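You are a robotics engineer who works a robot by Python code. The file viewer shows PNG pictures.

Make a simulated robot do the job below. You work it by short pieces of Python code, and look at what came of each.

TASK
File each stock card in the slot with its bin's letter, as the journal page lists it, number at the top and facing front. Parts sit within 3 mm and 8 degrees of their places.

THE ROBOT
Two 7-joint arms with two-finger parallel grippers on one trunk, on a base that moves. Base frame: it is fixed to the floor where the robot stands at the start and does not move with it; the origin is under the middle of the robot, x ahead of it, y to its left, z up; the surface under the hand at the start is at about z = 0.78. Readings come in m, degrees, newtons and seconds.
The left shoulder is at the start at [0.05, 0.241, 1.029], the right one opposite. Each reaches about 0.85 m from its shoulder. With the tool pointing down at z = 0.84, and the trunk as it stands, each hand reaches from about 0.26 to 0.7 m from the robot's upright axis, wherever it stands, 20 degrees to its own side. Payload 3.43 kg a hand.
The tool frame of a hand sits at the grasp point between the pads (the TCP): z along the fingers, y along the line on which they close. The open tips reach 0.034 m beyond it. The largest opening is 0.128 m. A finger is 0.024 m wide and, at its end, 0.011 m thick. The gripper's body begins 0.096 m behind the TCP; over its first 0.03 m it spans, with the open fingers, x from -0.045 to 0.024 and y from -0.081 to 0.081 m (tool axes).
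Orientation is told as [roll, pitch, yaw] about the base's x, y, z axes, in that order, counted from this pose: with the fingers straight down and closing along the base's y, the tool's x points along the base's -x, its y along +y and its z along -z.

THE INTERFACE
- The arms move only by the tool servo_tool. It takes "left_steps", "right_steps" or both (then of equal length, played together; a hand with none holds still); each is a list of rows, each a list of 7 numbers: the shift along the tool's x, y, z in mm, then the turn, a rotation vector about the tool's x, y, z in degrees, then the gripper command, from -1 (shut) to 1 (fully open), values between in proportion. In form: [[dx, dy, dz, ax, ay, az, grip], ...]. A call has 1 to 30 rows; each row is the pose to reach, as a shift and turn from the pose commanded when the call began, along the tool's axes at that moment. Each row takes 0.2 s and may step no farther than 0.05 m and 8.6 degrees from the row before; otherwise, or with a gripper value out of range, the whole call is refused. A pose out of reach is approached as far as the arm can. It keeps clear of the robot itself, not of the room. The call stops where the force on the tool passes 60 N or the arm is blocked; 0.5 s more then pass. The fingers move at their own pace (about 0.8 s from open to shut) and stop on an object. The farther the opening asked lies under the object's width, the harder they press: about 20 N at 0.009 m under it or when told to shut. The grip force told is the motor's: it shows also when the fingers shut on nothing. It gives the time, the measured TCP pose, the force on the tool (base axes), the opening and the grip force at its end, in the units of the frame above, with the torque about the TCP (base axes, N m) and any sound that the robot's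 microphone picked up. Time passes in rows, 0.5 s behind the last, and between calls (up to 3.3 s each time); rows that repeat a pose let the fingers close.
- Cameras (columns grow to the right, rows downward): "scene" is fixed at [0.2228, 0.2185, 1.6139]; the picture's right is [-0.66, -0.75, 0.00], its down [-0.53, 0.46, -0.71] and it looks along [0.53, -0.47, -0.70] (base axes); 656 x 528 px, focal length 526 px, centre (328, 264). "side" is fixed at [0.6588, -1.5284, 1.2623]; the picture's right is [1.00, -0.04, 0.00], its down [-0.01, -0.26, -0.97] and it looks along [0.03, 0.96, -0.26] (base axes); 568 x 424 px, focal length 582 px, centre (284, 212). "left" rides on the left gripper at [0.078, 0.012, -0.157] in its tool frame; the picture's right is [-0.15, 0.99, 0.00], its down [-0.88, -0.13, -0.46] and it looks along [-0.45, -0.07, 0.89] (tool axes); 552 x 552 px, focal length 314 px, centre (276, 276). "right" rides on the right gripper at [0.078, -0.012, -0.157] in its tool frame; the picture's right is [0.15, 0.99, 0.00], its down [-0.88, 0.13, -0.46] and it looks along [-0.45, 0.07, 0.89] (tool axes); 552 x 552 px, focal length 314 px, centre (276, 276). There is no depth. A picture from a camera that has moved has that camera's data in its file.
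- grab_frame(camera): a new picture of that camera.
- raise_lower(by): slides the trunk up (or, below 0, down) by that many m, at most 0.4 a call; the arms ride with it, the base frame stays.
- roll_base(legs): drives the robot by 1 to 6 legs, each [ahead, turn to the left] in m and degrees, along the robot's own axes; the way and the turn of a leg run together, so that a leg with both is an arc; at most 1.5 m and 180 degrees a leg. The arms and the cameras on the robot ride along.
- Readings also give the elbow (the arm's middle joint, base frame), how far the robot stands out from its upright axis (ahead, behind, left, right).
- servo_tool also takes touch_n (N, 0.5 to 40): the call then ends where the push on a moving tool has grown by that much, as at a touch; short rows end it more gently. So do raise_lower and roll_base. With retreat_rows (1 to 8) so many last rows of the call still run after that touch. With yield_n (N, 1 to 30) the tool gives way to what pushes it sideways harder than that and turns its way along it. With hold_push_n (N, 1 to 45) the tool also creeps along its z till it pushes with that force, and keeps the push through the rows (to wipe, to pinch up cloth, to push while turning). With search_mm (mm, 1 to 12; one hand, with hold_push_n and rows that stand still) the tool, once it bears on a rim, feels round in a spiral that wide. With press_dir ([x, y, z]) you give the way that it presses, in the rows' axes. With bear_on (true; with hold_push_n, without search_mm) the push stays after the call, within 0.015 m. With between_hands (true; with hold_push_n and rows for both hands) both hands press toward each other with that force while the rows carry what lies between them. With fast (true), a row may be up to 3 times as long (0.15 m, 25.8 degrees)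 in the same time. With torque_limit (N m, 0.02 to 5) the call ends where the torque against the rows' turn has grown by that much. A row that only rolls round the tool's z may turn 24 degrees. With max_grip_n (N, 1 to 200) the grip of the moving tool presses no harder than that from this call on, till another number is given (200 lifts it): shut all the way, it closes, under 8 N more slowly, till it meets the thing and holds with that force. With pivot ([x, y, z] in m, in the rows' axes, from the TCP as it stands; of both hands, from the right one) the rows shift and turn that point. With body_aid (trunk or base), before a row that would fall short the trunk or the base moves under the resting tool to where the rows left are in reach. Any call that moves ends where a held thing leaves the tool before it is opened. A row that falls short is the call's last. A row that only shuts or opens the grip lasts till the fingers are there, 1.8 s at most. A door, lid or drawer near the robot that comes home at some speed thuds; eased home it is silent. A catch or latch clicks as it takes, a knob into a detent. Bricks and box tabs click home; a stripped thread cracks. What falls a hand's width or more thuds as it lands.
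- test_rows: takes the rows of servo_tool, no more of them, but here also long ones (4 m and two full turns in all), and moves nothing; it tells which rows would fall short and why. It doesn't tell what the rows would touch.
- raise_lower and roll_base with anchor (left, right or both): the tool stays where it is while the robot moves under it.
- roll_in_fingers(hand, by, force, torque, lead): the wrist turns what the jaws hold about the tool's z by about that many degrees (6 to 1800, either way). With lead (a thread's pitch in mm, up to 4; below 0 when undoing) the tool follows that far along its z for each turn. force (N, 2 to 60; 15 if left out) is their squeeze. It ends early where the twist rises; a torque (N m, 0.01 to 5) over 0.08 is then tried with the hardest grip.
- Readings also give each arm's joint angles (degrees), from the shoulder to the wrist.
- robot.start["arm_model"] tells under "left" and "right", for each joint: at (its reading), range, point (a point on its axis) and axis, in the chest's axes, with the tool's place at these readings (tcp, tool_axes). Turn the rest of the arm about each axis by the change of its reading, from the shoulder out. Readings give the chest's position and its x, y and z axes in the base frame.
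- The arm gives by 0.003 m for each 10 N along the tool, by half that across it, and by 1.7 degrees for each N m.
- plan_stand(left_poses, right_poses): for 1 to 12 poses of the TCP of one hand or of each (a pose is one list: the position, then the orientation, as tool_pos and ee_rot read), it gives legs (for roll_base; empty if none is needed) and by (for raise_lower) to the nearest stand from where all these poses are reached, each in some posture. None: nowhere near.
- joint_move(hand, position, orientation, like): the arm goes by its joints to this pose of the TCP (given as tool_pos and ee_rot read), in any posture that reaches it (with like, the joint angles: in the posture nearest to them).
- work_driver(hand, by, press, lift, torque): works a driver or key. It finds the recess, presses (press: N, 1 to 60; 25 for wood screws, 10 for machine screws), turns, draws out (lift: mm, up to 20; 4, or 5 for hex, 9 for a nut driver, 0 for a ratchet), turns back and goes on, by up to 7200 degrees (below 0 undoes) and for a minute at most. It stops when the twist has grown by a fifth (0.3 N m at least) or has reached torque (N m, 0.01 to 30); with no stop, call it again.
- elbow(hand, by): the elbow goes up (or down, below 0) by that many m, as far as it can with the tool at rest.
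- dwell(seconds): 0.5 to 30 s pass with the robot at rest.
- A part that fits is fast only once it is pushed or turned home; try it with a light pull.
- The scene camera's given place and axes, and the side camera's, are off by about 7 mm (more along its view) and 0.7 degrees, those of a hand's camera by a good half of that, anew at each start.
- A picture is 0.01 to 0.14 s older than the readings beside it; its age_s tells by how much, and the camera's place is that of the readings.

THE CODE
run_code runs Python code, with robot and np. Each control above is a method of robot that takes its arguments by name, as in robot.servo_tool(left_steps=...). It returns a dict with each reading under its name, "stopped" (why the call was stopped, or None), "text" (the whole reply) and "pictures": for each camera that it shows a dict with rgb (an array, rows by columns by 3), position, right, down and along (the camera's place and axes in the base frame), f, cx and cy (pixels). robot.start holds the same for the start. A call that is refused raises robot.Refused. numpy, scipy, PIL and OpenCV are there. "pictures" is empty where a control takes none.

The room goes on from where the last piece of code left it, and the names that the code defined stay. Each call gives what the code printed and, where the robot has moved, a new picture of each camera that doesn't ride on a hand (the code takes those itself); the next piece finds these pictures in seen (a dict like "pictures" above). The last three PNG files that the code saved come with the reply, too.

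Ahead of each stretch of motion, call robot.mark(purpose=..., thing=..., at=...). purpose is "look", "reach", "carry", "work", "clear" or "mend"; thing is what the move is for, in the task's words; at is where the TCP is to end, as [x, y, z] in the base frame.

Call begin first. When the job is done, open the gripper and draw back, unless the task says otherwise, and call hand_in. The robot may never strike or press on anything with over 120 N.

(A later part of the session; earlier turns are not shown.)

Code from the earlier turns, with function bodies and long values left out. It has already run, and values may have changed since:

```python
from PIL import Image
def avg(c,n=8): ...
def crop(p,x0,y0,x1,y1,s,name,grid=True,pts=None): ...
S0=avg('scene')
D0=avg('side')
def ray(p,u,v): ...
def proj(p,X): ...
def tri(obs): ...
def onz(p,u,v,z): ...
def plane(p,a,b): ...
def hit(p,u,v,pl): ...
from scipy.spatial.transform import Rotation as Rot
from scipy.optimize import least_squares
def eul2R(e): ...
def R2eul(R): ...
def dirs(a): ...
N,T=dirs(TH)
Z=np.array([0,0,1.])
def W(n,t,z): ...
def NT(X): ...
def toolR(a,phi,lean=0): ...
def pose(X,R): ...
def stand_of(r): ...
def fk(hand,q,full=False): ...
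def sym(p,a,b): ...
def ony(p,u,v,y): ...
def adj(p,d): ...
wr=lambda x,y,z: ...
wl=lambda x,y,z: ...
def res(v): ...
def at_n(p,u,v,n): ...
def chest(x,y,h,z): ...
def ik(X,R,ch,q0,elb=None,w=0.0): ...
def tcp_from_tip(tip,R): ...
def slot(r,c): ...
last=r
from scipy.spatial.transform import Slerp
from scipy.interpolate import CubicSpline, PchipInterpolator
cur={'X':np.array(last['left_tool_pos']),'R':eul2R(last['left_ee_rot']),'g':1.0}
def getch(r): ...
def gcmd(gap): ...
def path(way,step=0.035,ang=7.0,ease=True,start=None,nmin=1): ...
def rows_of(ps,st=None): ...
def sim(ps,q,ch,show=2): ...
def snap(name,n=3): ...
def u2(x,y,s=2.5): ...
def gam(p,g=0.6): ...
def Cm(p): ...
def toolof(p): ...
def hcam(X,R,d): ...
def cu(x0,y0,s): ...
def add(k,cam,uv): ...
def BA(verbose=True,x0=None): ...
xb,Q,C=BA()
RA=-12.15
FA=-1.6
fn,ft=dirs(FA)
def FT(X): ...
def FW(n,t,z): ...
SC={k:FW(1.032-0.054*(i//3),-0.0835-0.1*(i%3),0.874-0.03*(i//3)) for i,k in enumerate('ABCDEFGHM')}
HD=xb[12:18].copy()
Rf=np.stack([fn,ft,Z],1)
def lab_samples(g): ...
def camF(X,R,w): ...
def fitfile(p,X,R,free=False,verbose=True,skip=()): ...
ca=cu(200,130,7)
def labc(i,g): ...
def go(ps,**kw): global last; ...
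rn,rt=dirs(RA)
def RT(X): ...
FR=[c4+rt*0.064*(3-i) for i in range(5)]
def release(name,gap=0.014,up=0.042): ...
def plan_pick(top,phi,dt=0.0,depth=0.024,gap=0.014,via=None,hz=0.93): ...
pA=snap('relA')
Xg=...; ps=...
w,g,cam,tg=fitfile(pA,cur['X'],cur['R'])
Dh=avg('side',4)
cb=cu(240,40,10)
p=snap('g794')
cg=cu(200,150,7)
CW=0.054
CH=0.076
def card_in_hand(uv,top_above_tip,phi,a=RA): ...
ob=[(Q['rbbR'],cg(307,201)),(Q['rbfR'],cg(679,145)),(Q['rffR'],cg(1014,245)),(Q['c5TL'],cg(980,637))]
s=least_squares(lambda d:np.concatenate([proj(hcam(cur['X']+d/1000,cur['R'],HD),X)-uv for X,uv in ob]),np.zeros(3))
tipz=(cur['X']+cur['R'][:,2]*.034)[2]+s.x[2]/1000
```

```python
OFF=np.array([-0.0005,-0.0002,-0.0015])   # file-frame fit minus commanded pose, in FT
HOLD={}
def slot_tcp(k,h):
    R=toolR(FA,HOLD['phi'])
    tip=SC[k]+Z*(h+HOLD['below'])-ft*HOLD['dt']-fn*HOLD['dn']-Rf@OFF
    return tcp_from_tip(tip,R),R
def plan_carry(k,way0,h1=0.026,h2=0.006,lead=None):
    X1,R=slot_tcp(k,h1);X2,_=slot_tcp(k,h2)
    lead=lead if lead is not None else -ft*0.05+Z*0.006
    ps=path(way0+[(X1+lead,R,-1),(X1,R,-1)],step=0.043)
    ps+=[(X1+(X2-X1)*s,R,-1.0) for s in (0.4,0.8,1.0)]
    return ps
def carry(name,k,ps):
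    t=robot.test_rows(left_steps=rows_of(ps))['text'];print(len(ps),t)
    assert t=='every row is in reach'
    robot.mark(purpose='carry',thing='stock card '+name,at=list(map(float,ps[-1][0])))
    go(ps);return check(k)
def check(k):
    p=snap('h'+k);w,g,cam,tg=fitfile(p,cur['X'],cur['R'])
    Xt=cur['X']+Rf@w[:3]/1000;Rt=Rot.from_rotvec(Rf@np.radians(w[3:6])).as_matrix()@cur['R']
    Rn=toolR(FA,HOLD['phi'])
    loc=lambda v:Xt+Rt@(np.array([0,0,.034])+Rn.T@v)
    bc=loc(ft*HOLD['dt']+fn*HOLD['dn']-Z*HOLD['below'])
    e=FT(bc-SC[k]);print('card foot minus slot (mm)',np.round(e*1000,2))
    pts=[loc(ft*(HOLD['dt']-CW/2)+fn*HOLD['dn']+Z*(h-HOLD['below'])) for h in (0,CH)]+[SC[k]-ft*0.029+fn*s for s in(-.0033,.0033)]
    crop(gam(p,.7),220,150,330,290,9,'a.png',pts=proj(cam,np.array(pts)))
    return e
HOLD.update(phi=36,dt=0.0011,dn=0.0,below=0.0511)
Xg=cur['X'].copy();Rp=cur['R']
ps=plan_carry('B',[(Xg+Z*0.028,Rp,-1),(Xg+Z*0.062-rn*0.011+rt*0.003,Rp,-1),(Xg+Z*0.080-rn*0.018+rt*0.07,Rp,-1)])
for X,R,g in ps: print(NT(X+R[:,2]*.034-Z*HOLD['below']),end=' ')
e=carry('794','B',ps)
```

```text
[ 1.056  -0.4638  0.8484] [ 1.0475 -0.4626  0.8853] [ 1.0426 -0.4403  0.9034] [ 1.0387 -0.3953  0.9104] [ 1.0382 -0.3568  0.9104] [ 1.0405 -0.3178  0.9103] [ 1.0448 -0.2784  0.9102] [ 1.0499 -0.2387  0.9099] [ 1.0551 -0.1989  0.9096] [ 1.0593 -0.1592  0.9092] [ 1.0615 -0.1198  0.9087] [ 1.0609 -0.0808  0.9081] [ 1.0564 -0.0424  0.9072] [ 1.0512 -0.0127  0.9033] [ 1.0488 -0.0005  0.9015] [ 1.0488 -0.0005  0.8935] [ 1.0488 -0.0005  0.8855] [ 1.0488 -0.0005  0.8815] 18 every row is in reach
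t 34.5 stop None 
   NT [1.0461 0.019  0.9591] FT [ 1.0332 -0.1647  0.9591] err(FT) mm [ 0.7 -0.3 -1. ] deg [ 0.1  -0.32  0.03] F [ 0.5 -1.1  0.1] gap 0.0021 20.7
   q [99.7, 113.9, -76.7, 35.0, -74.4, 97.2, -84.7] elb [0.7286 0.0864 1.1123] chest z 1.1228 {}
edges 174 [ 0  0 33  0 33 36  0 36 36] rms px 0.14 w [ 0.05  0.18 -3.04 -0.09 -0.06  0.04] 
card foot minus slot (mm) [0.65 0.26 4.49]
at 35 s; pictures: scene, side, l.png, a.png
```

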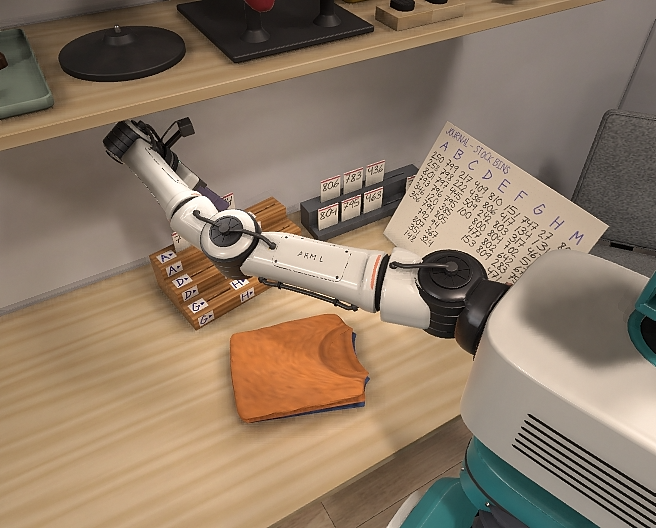

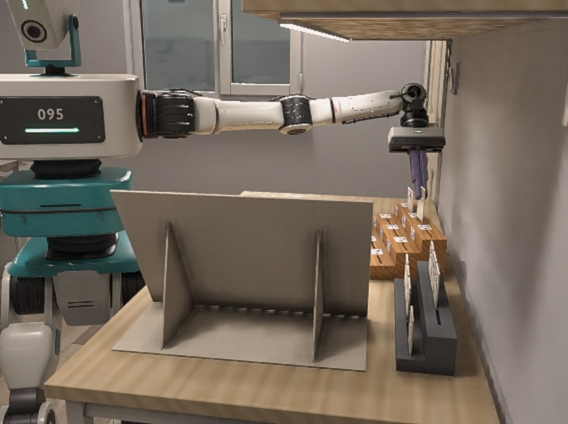

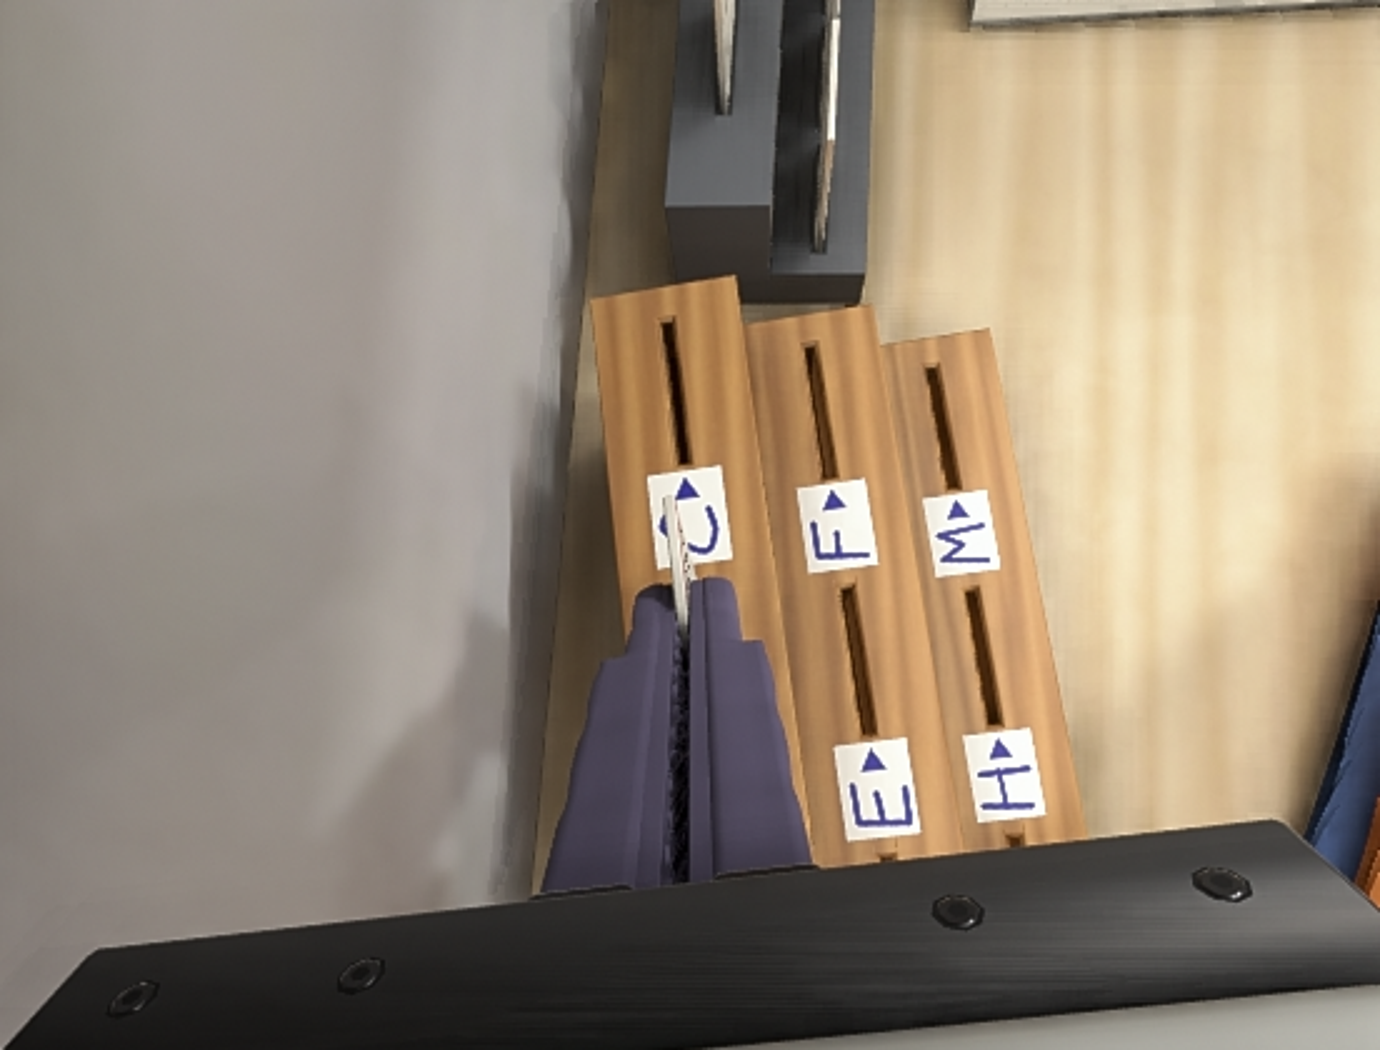

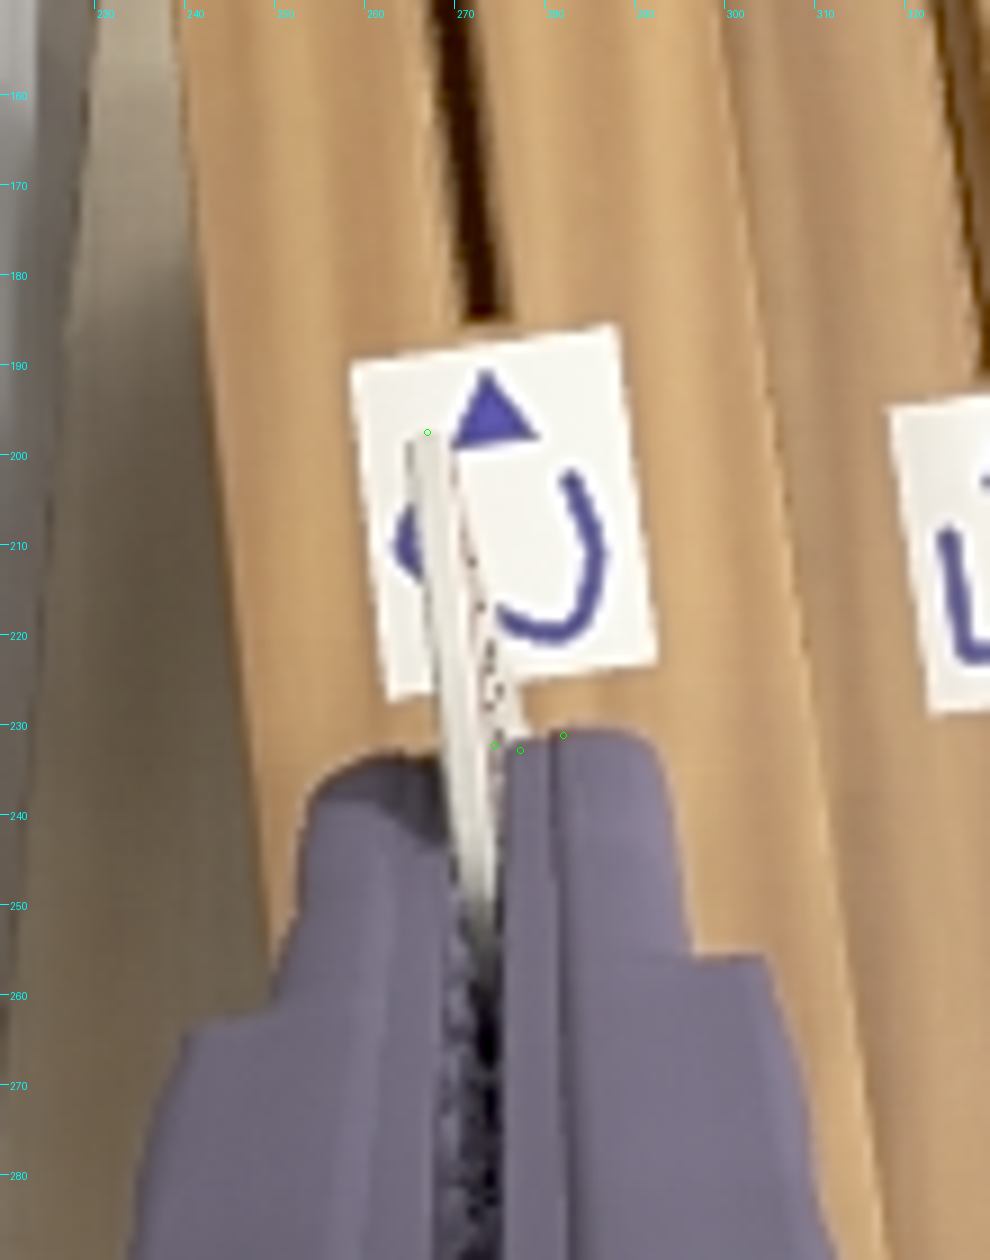

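```python
Dn=avg('side',4);Sn=avg('scene',4)
a1=crop(gam(D0,.7),385,230,470,385,7,'a.png');a2=crop(gam(Dn,.7),385,230,470,385,7,'a.png')
im=Image.new('RGB',(a1.width*2,a1.height));im.paste(a1,(0,0));im.paste(a2,(a1.width,0));im.save('a.png')
a1=crop(gam(S0,.7),290,140,430,250,7,'b.png');a2=crop(gam(Sn,.7),290,140,430,250,7,'b.png')
im=Image.new('RGB',(a1.width,a1.height*2));im.paste(a1,(0,0));im.paste(a2,(0,a1.height));im.save('b.png')
```

```text
side noise 1.0845974894222552
scene noise 1.083673172346037
at 35 s; pictures: a.png, b.png
```

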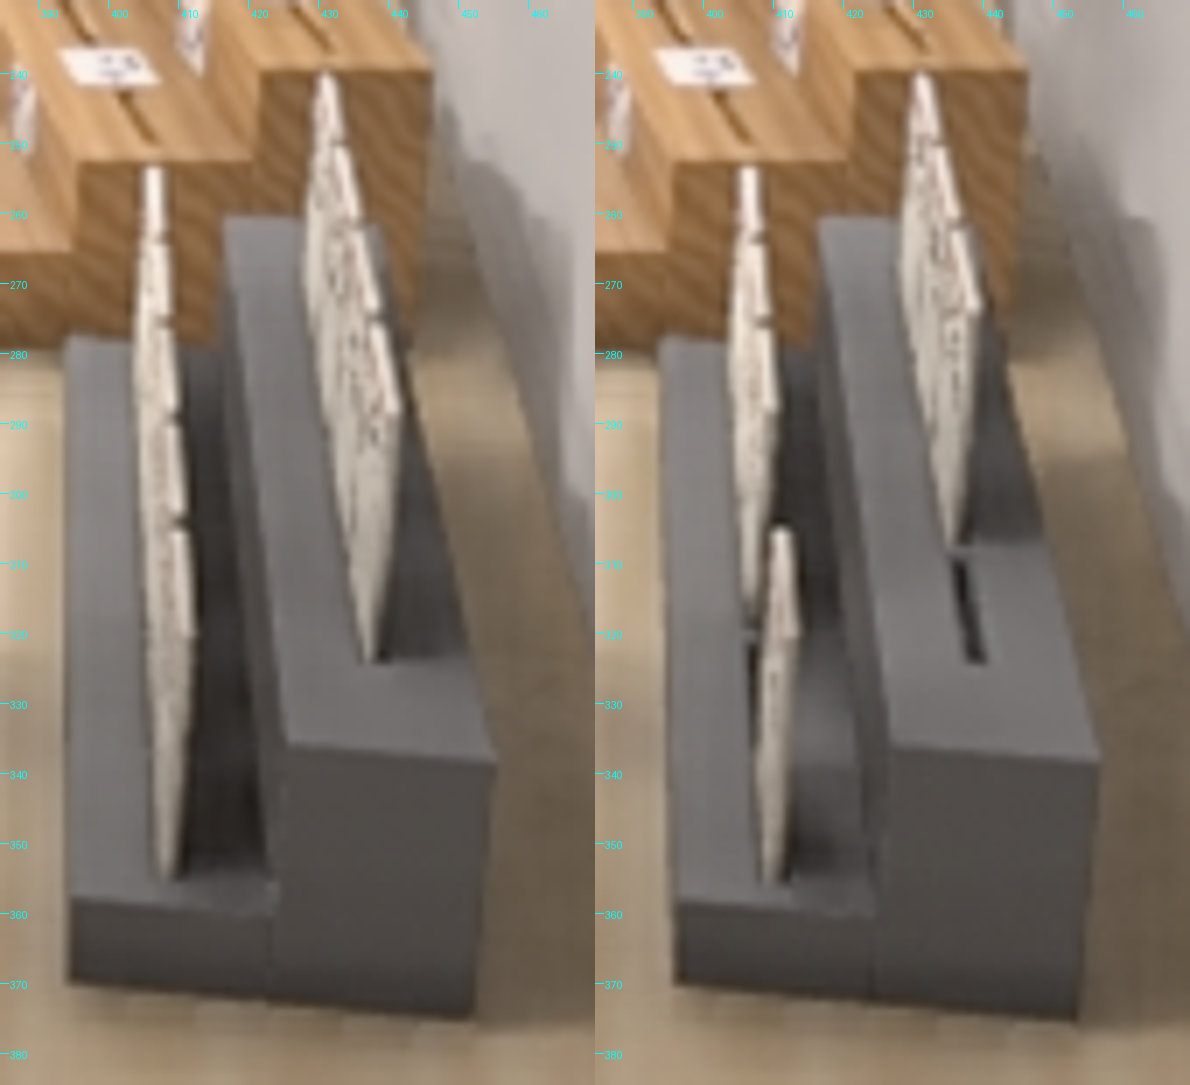

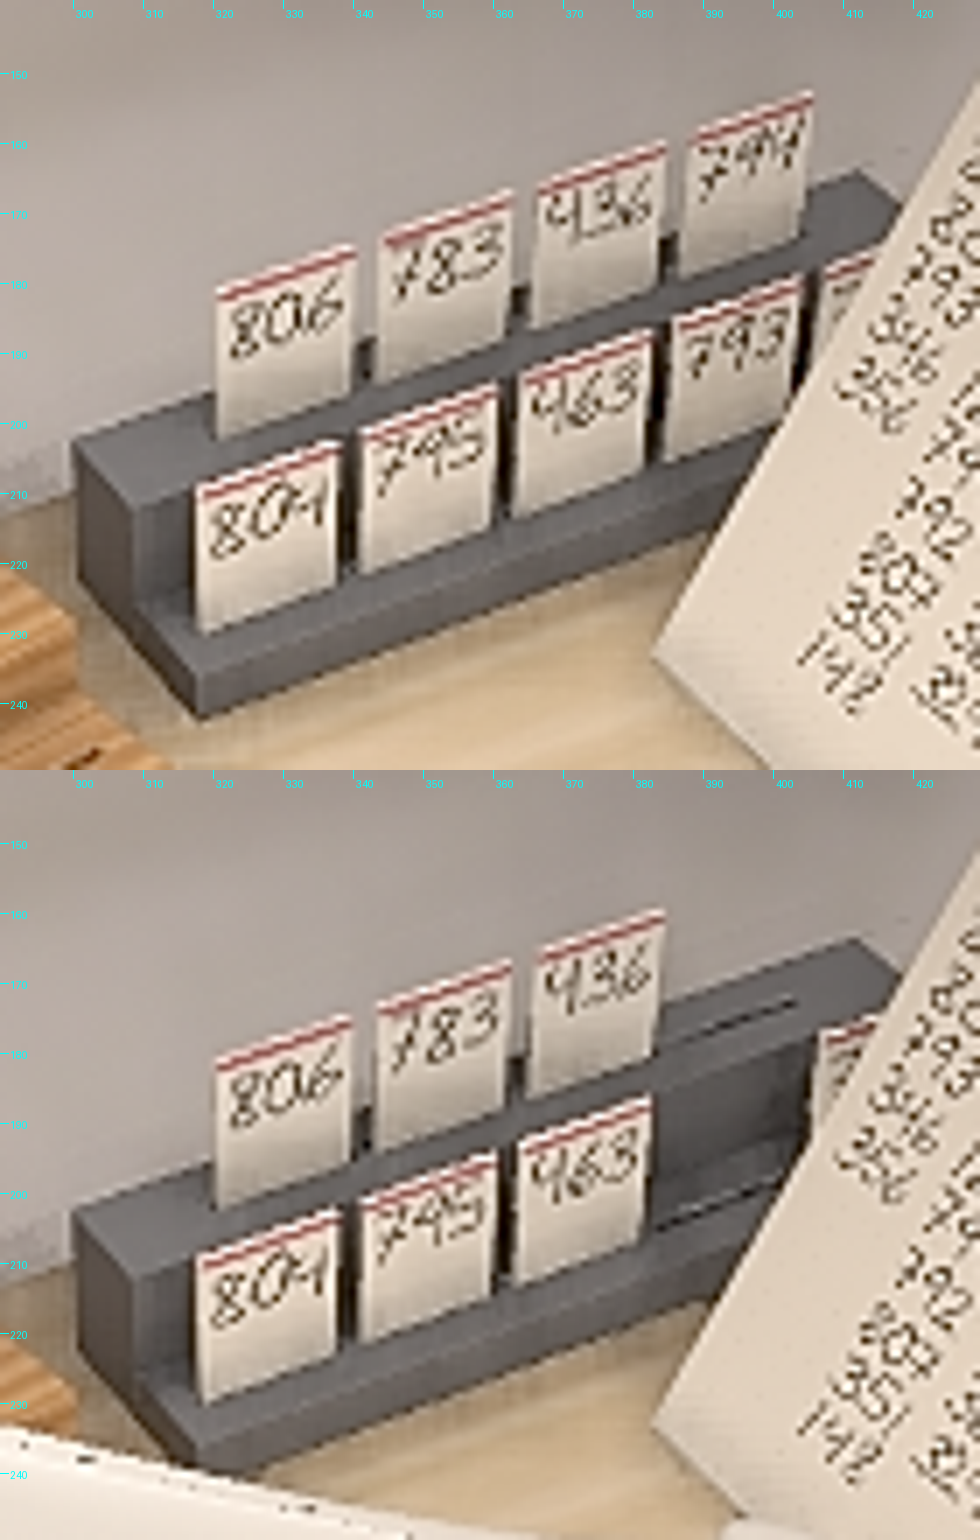

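```python
def path(way,step=0.035,ang=7.0,ease=True,start=None,nmin=1):
    st=start or cur;Rn=np.stack([N,T,Z],1)
    Xs=np.array([st['X']]+[w[0] for w in way]);Rs=Rot.from_matrix([st['R']]+[w[1] for w in way]);gs=[st['g']]+[w[2] for w in way]
    d=np.maximum(np.linalg.norm(np.diff(Xs,axis=0),axis=1)/step,np.degrees((Rs[1:]*Rs[:-1].inv()).magnitude())/ang)
    s=np.r_[0,np.cumsum(np.maximum(d,1e-3))]
    fx=PchipInterpolator(s,Xs@Rn);fr=Slerp(s,Rs)
    n=max(nmin,int(np.ceil(s[-1]*1.12+0.8)))
    v=np.minimum(1,np.minimum(np.arange(n)+1.3,np.arange(n)[::-1]+0.8)/2.2);u=np.cumsum(v)/v.sum()
    ss=np.clip(u*s[-1],0,s[-1])
    return [(Rn@fx(a),fr(a).as_matrix(),float(np.interp(a,s,gs))) for a in ss]
def insert(name,k,e,gain=1.0,extra=0.0015):
    X1=cur['X']-gain*(fn*e[0]+ft*e[1]);R=cur['R'];h=e[2];tot=h+0.0240+extra
    hs=[h*0.5,h+0.0005,h+0.003,h+0.007,h+0.012,h+0.017,h+0.0205,h+0.023,tot]
    ps=[(X1-Z*a,R,-1.0) for a in hs]
    robot.mark(purpose='carry',thing='stock card '+name,at=list(map(float,ps[-1][0])))
    go(ps,touch_n=7.0)
    return check(k)
e2=insert('794','B',e)
```

```text
t 36.7 stop None 
   NT [1.0445 0.0187 0.929 ] FT [ 1.0316 -0.1648  0.929 ] err(FT) mm [-0.3 -0.1 -1.1] deg [ 0.1  -0.32  0.03] F [0.3 0.  0.3] gap 0.0021 20.4
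   q [104.8, 115.3, -84.2, 36.3, -73.3, 94.3, -85.9] elb [0.729  0.0903 1.0949] chest z 1.1228 {}
edges 171 [ 0  0 35  0 28 36  0 36 36] rms px 0.2 w [-0.56  0.29 -2.41 -0.07 -0.02  0.04] 
card foot minus slot (mm) [ -0.66   0.12 -24.87]
at 37 s; pictures: scene, side, l.png, a.png
```

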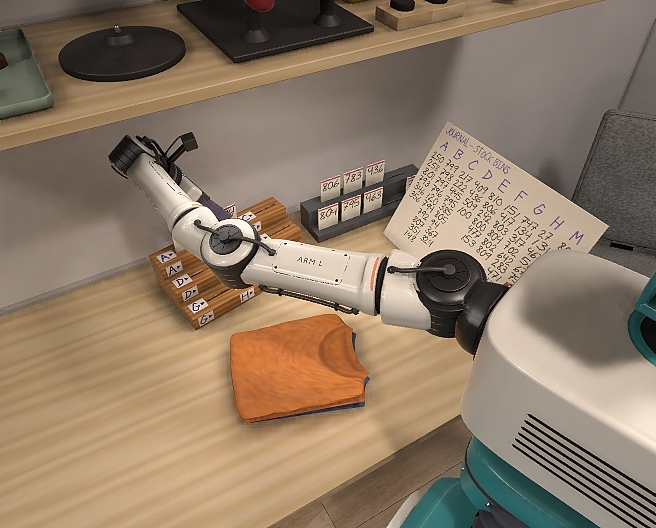

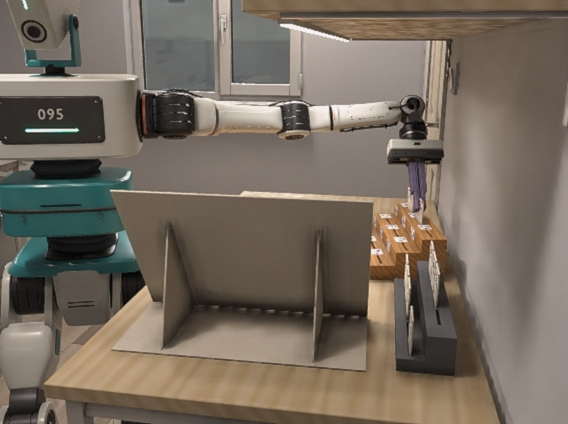

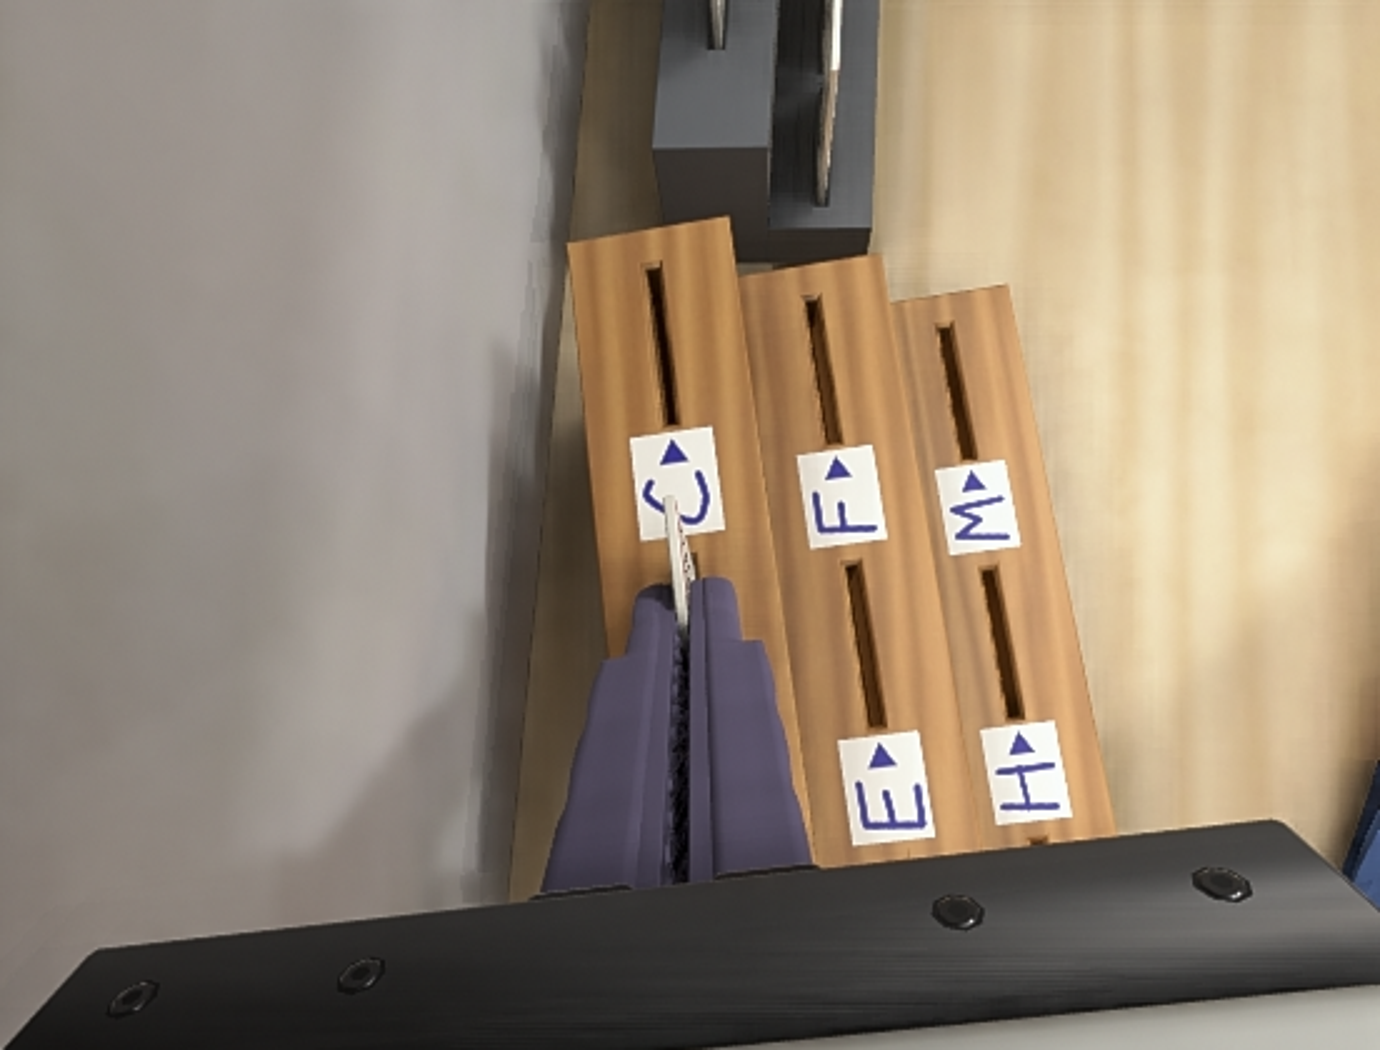

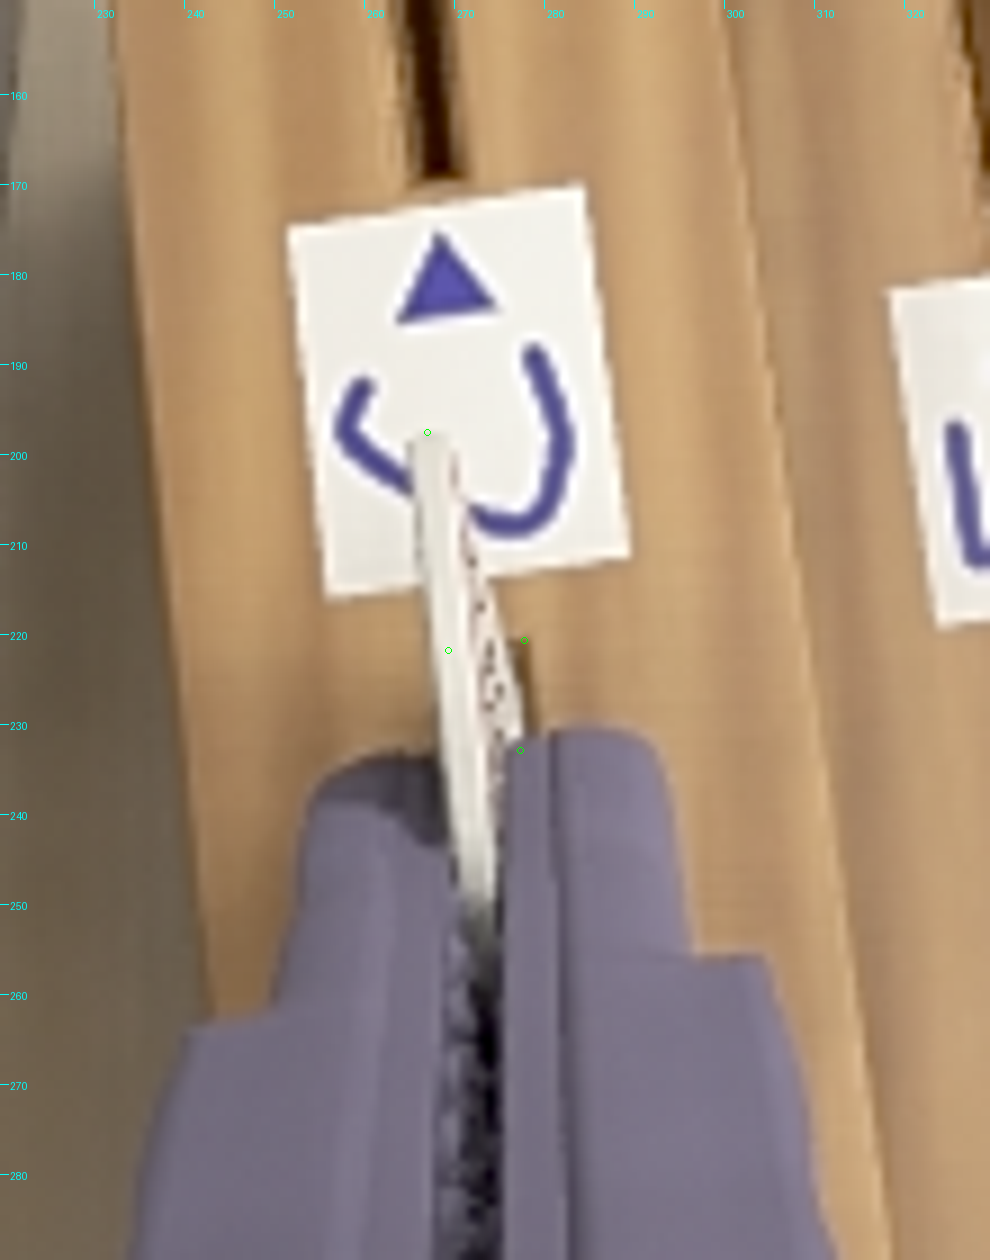

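```python
def edge_u(im,v0,v1,u0,u1):
    out=[]
    for v in range(v0,v1):
        r_=im[v,u0:u1].mean(1);d=np.abs(np.diff(r_));k=np.argmax(d);lo,hi=max(k-2,0),min(k+3,len(d));out.append(u0+.5+(d[lo:hi]*np.arange(lo,hi)).sum()/d[lo:hi].sum())
    return np.mean(out)
def rack_shift():
    im=np.mean([robot.grab_frame(camera='side')['pictures']['side']['rgb'].astype(float) for _ in range(2)],0)
    f=lambda *a:edge_u(im,*a)-edge_u(D0['rgb'],*a)
    near=f(348,366,386,402)*0.96/582.5;far=f(282,292,386,400)*1.24/582.5
    print('rack shift mm at t=-0.52, -0.22:',round(near*1000,2),round(far*1000,2))
    return lambda t:far+(near-far)*(t+0.22)/(-0.30)
def pick(name,top,phi,dt=0.0,depth=0.024,gap=0.014,via=None):
    sh=rack_shift();top=top+rn*sh(top@T)
    ps,Xg=plan_pick(top,phi,dt=dt,depth=depth,gap=gap,via=via)
    print('tips',' '.join(str(np.round(NT(X+R[:,2]*.034),3)) for X,R,g in ps))
    t=robot.test_rows(left_steps=rows_of(ps))['text'];assert t=='every row is in reach',t
    robot.mark(purpose='reach',thing='stock card '+name,at=list(map(float,Xg)))
    r=go(ps);p=snap('g'+name);crop(gam(p),200,150,350,320,7,'a.png')
    tipz=(np.array(r['left_tool_pos'])+cur['R'][:,2]*.034)[2]
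    HOLD.update(phi=phi,above=top[2]-tipz,below=CH-(top[2]-tipz),dt=-dt,dn=0.0);print(HOLD)
release('794',up=0.046)
p=snap('relB');w,g,cam,tg=fitfile(p,cur['X'],cur['R']);crop(gam(p),200,130,350,370,5,'b.png',pts=proj(cam,np.array([SC['B']+Z*.052+ft*s for s in(-.027,.027)])))
pick('795',FR[1],25,gap=0.012,via=[(tcp_from_tip(W(1.022,-0.14,0.936),toolR(-7,30)),toolR(-7,30),gcmd(.012))])
```

```text
t 38.2 stop None 
   NT [1.0457 0.0181 0.9745] FT [ 1.0327 -0.1655  0.9745] err(FT) mm [ 0.9 -0.9 -1.6] deg [ 0.1  -0.16 -0.08] F [-0.2  0.2 -0.8] gap 0.0141 0.1
   q [95.8, 113.3, -73.0, 34.6, -73.6, 98.2, -83.7] elb [0.734  0.0823 1.1186] chest z 1.1227 {}
edges 169 [ 0 12 31  0 18 36  0 36 36] rms px 0.13 w [ 0.87 -2.   -3.14 -0.06 -0.04  0.1 ] 
rack shift mm at t=-0.52, -0.22: 2.3 0.07
tips [ 1.043 -0.022  0.948] [ 1.035 -0.057  0.946] [ 1.028 -0.092  0.942] [ 1.023 -0.126  0.938] [ 1.02  -0.16   0.932] [ 1.018 -0.194  0.922] [ 1.016 -0.228  0.909] [ 1.015 -0.261  0.895] [ 1.014 -0.288  0.885] [ 1.014 -0.301  0.88 ] [ 1.014 -0.301  0.867] [ 1.014 -0.301  0.853] [ 1.014 -0.301  0.843] [ 1.014 -0.301  0.838] [ 1.014 -0.301  0.838]
t 41.9 stop None 
   NT [ 1.0128 -0.2863  0.8689] FT [ 0.9469 -0.4594  0.8689] err(FT) mm [-1.6  0.2 -0.4] deg [ 0.23  0.14 -0.03] F [ 0.1  0.4 -0.3] gap 0.0021 19.5
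   q [91.3, 95.1, -99.2, 66.4, -67.0, 67.1, -53.5] elb [ 0.7797 -0.0003  1.1221] chest z 1.1233 {}
{'phi': 25, 'dt': -0.0, 'dn': 0.0, 'below': np.float64(0.05158553524075386), 'above': np.float64(0.024414464759246135)}
at 42 s; pictures: scene, side, b.png, l.png, a.png
```

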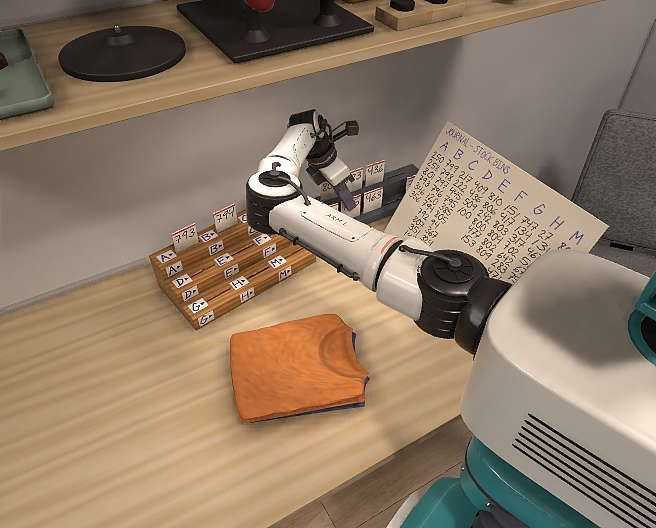

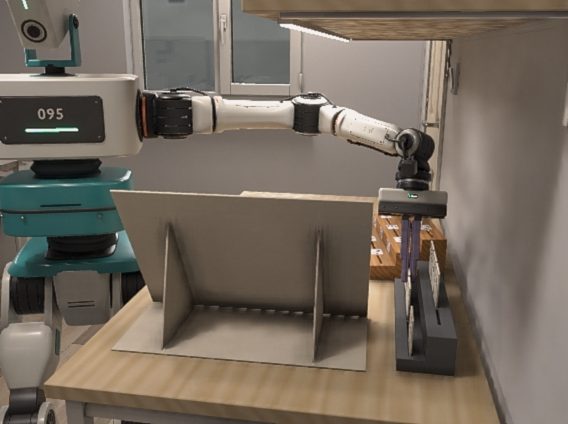

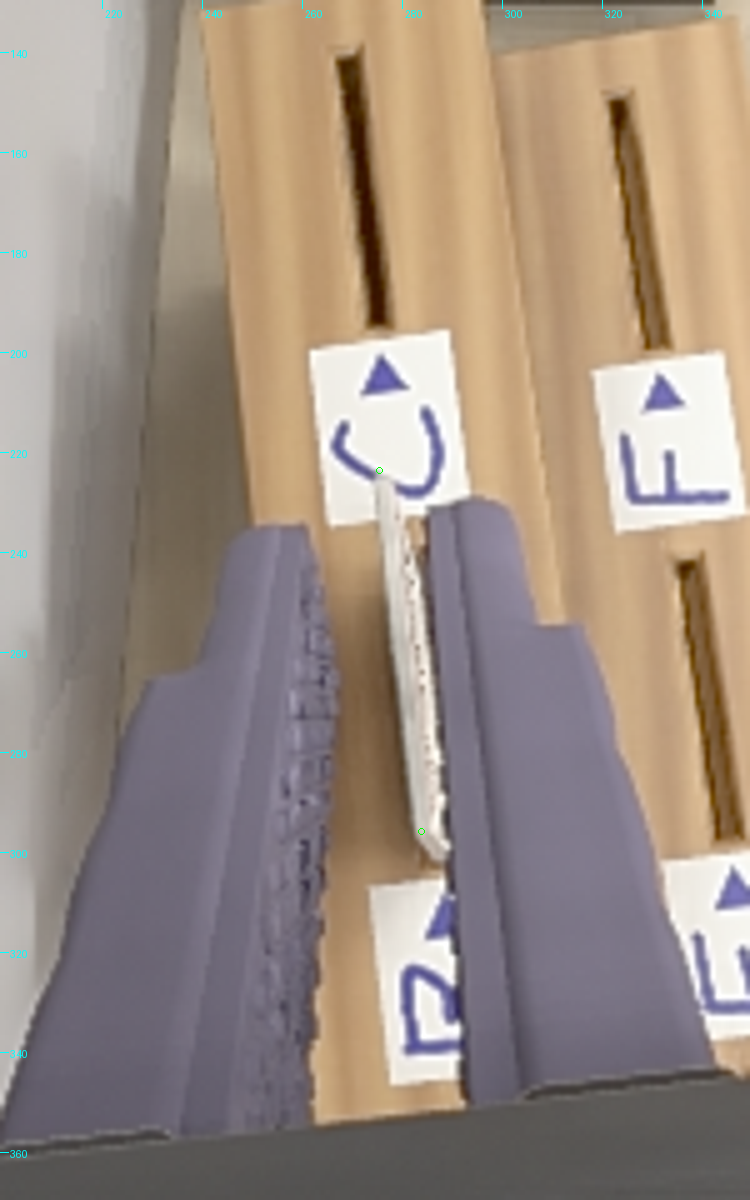

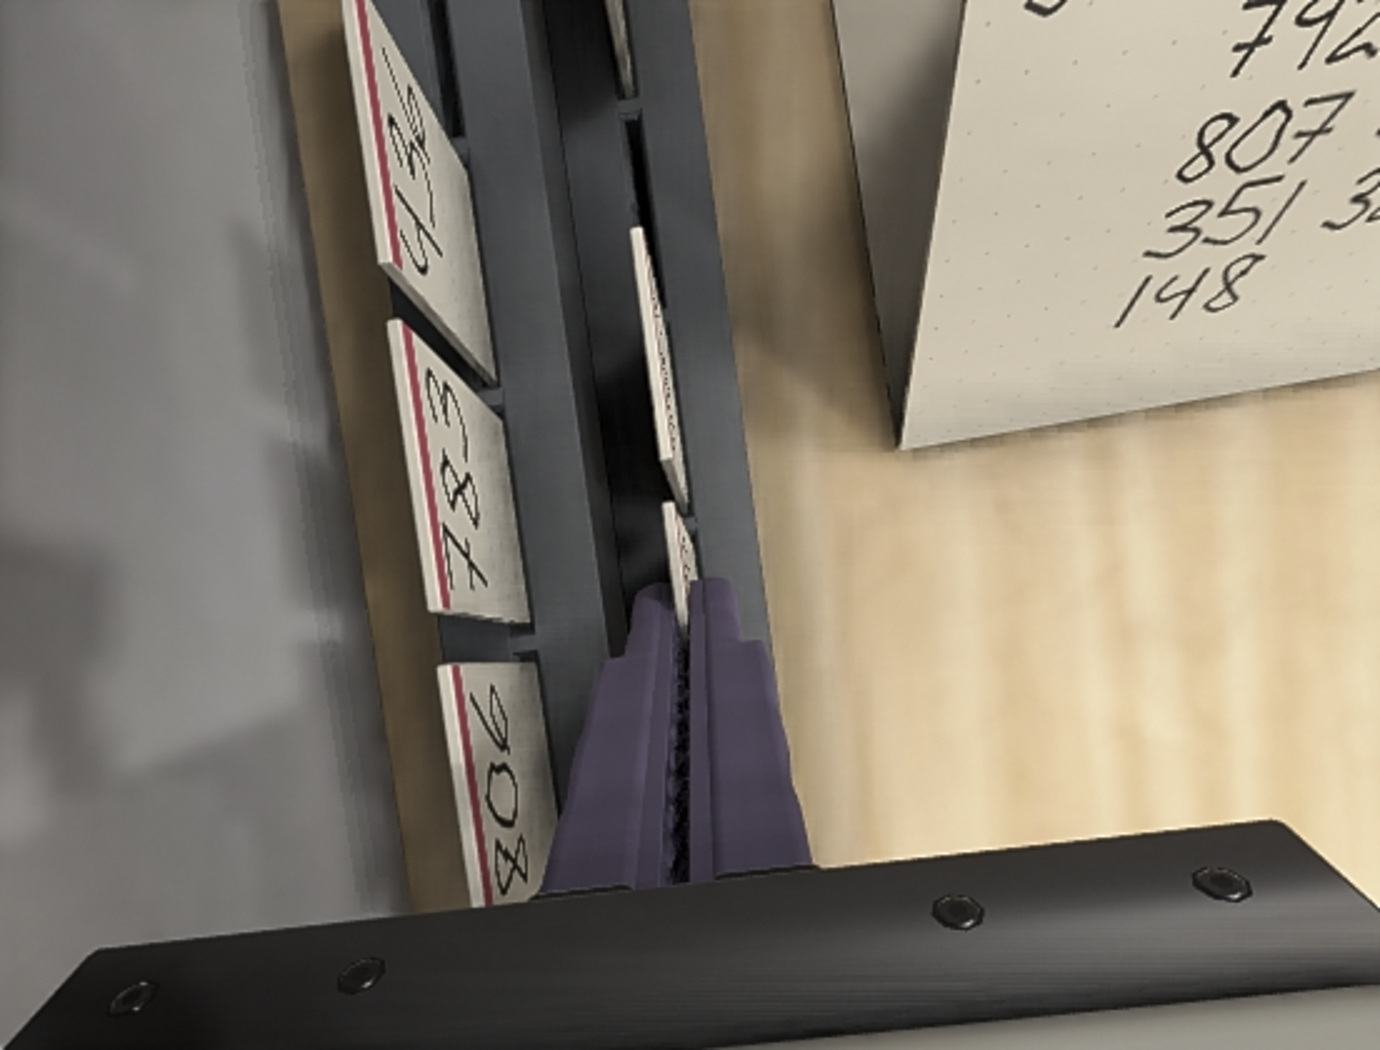

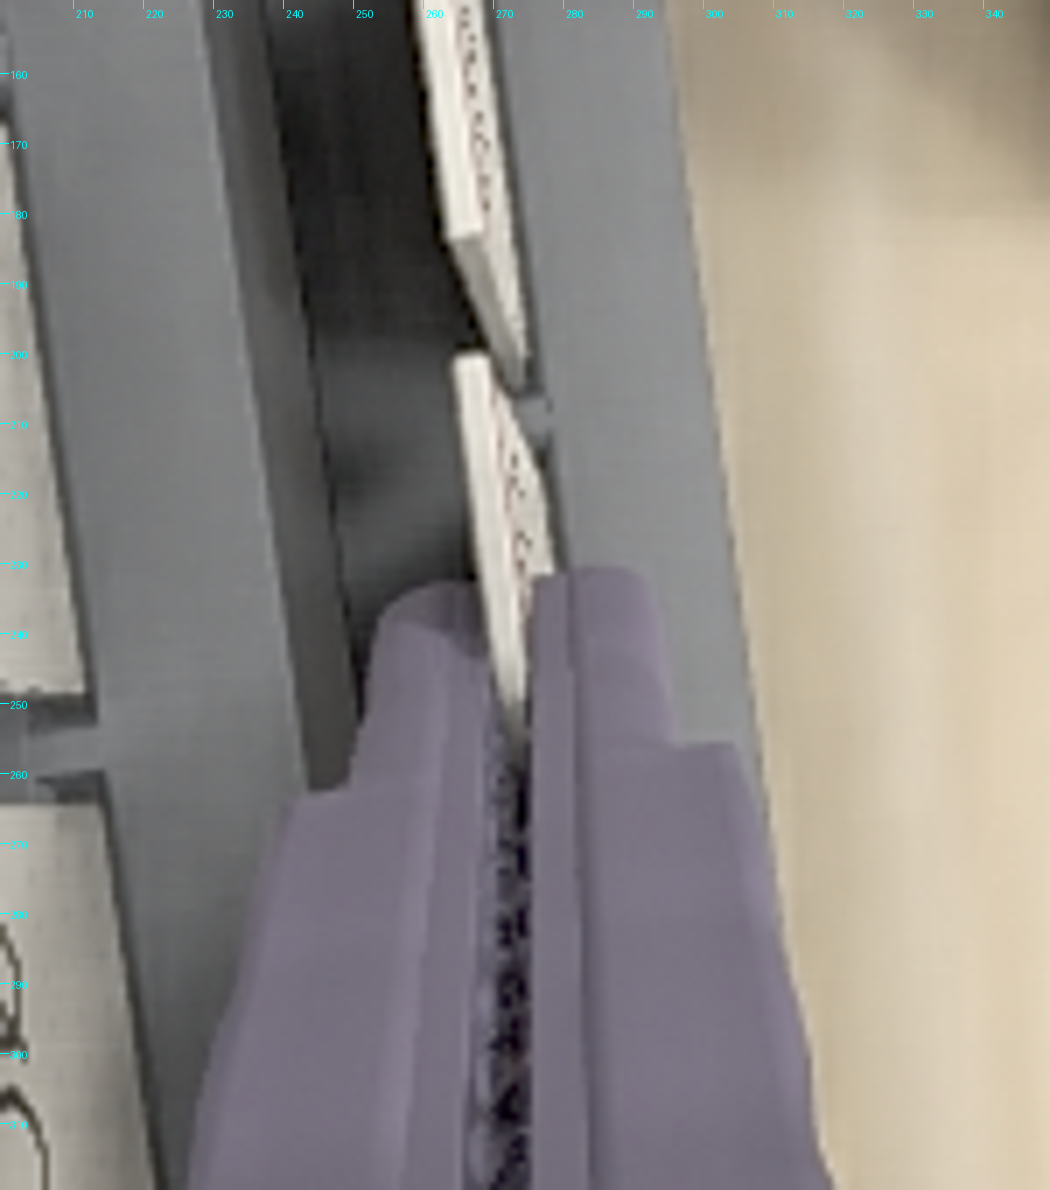

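```python
def sethold(xy):
    o=card_in_hand(cg(*xy),HOLD['above'],HOLD['phi']);HOLD.update(dn=float(o[0]),dt=float(o[1]));print(HOLD)
def foot_tcp(P_,a):
    R=toolR(a,HOLD['phi']);return (tcp_from_tip(P_+Z*HOLD['below'],R),R,-1.0)
def carry2(name,k,way,lead=None,h1=0.026):
    Xg=cur['X'].copy();Rp=cur['R']
    err=np.array(last['left_tool_pos'])-Xg
    c=rn*np.clip((err@rn-0.0009)*0.6,-0.0018,0)
    pre=[(Xg+Z*0.006+c*.6,Rp,-1.0),(Xg+Z*0.017+c,Rp,-1.0)]
    X1,R=slot_tcp(k,h1);X2,_=slot_tcp(k,0.006)
    lead=lead if lead is not None else -ft*0.05+Z*0.006
    ps=pre+path([(Xg+Z*0.036+c,Rp,-1)]+way(Xg+c,Rp)+[(X1+lead,R,-1),(X1,R,-1)],step=0.043,start=dict(X=pre[-1][0],R=Rp,g=-1))
    ps+=[(X1+(X2-X1)*s,R,-1.0) for s in (0.4,0.8,1.0)]
    print('foot',' '.join(str(np.round(NT(X+R[:,2]*.034-Z*HOLD['below']),3)) for X,R,g in ps))
    return carry(name,k,ps)
OFF=np.array([-0.0003,0.0,-0.0022])
sethold((471,353))
e=carry2('795','C',lambda Xg,Rp:[(Xg+Z*0.088+rt*0.002,Rp,-1),foot_tcp(W(1.026,-0.235,0.902),-9)])
```

```text
{'phi': 25, 'dt': -0.0007691482062375868, 'dn': 5.155208613671452e-06, 'below': np.float64(0.05158553524075386), 'above': np.float64(0.024414464759246135)}
foot [ 1.013 -0.301  0.793] [ 1.013 -0.3    0.804] [ 1.013 -0.3    0.826] [ 1.013 -0.299  0.867] [ 1.015 -0.283  0.889] [ 1.024 -0.241  0.901] [ 1.041 -0.208  0.905] [ 1.065 -0.175  0.908] [ 1.075 -0.141  0.908] [ 1.07  -0.111  0.905] [ 1.066 -0.097  0.902] [ 1.066 -0.097  0.894] [ 1.066 -0.097  0.886] [ 1.066 -0.097  0.882]
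14 every row is in reach
t 45.0 stop None 
   NT [ 1.0619 -0.0815  0.9629] FT [ 1.0311 -0.2664  0.9629] err(FT) mm [-1.2  1.9 -1.7] deg [-0.    0.27 -0.03] F [ 0.3 -0.3 -1.4] gap 0.0019 20.2
   q [101.6, 106.1, -78.3, 48.2, -84.5, 94.9, -65.3] elb [0.7564 0.0507 1.1086] chest z 1.1166 {}
edges 72 [ 0  0  0  0  0 36  0  0 36] rms px 0.13 w [-0.52  0.84 -2.3  -0.1   0.21  0.16] 
card foot minus slot (mm) [-0.48  0.69  5.93]
at 45 s; pictures: scene, side, l.png, a.png
```

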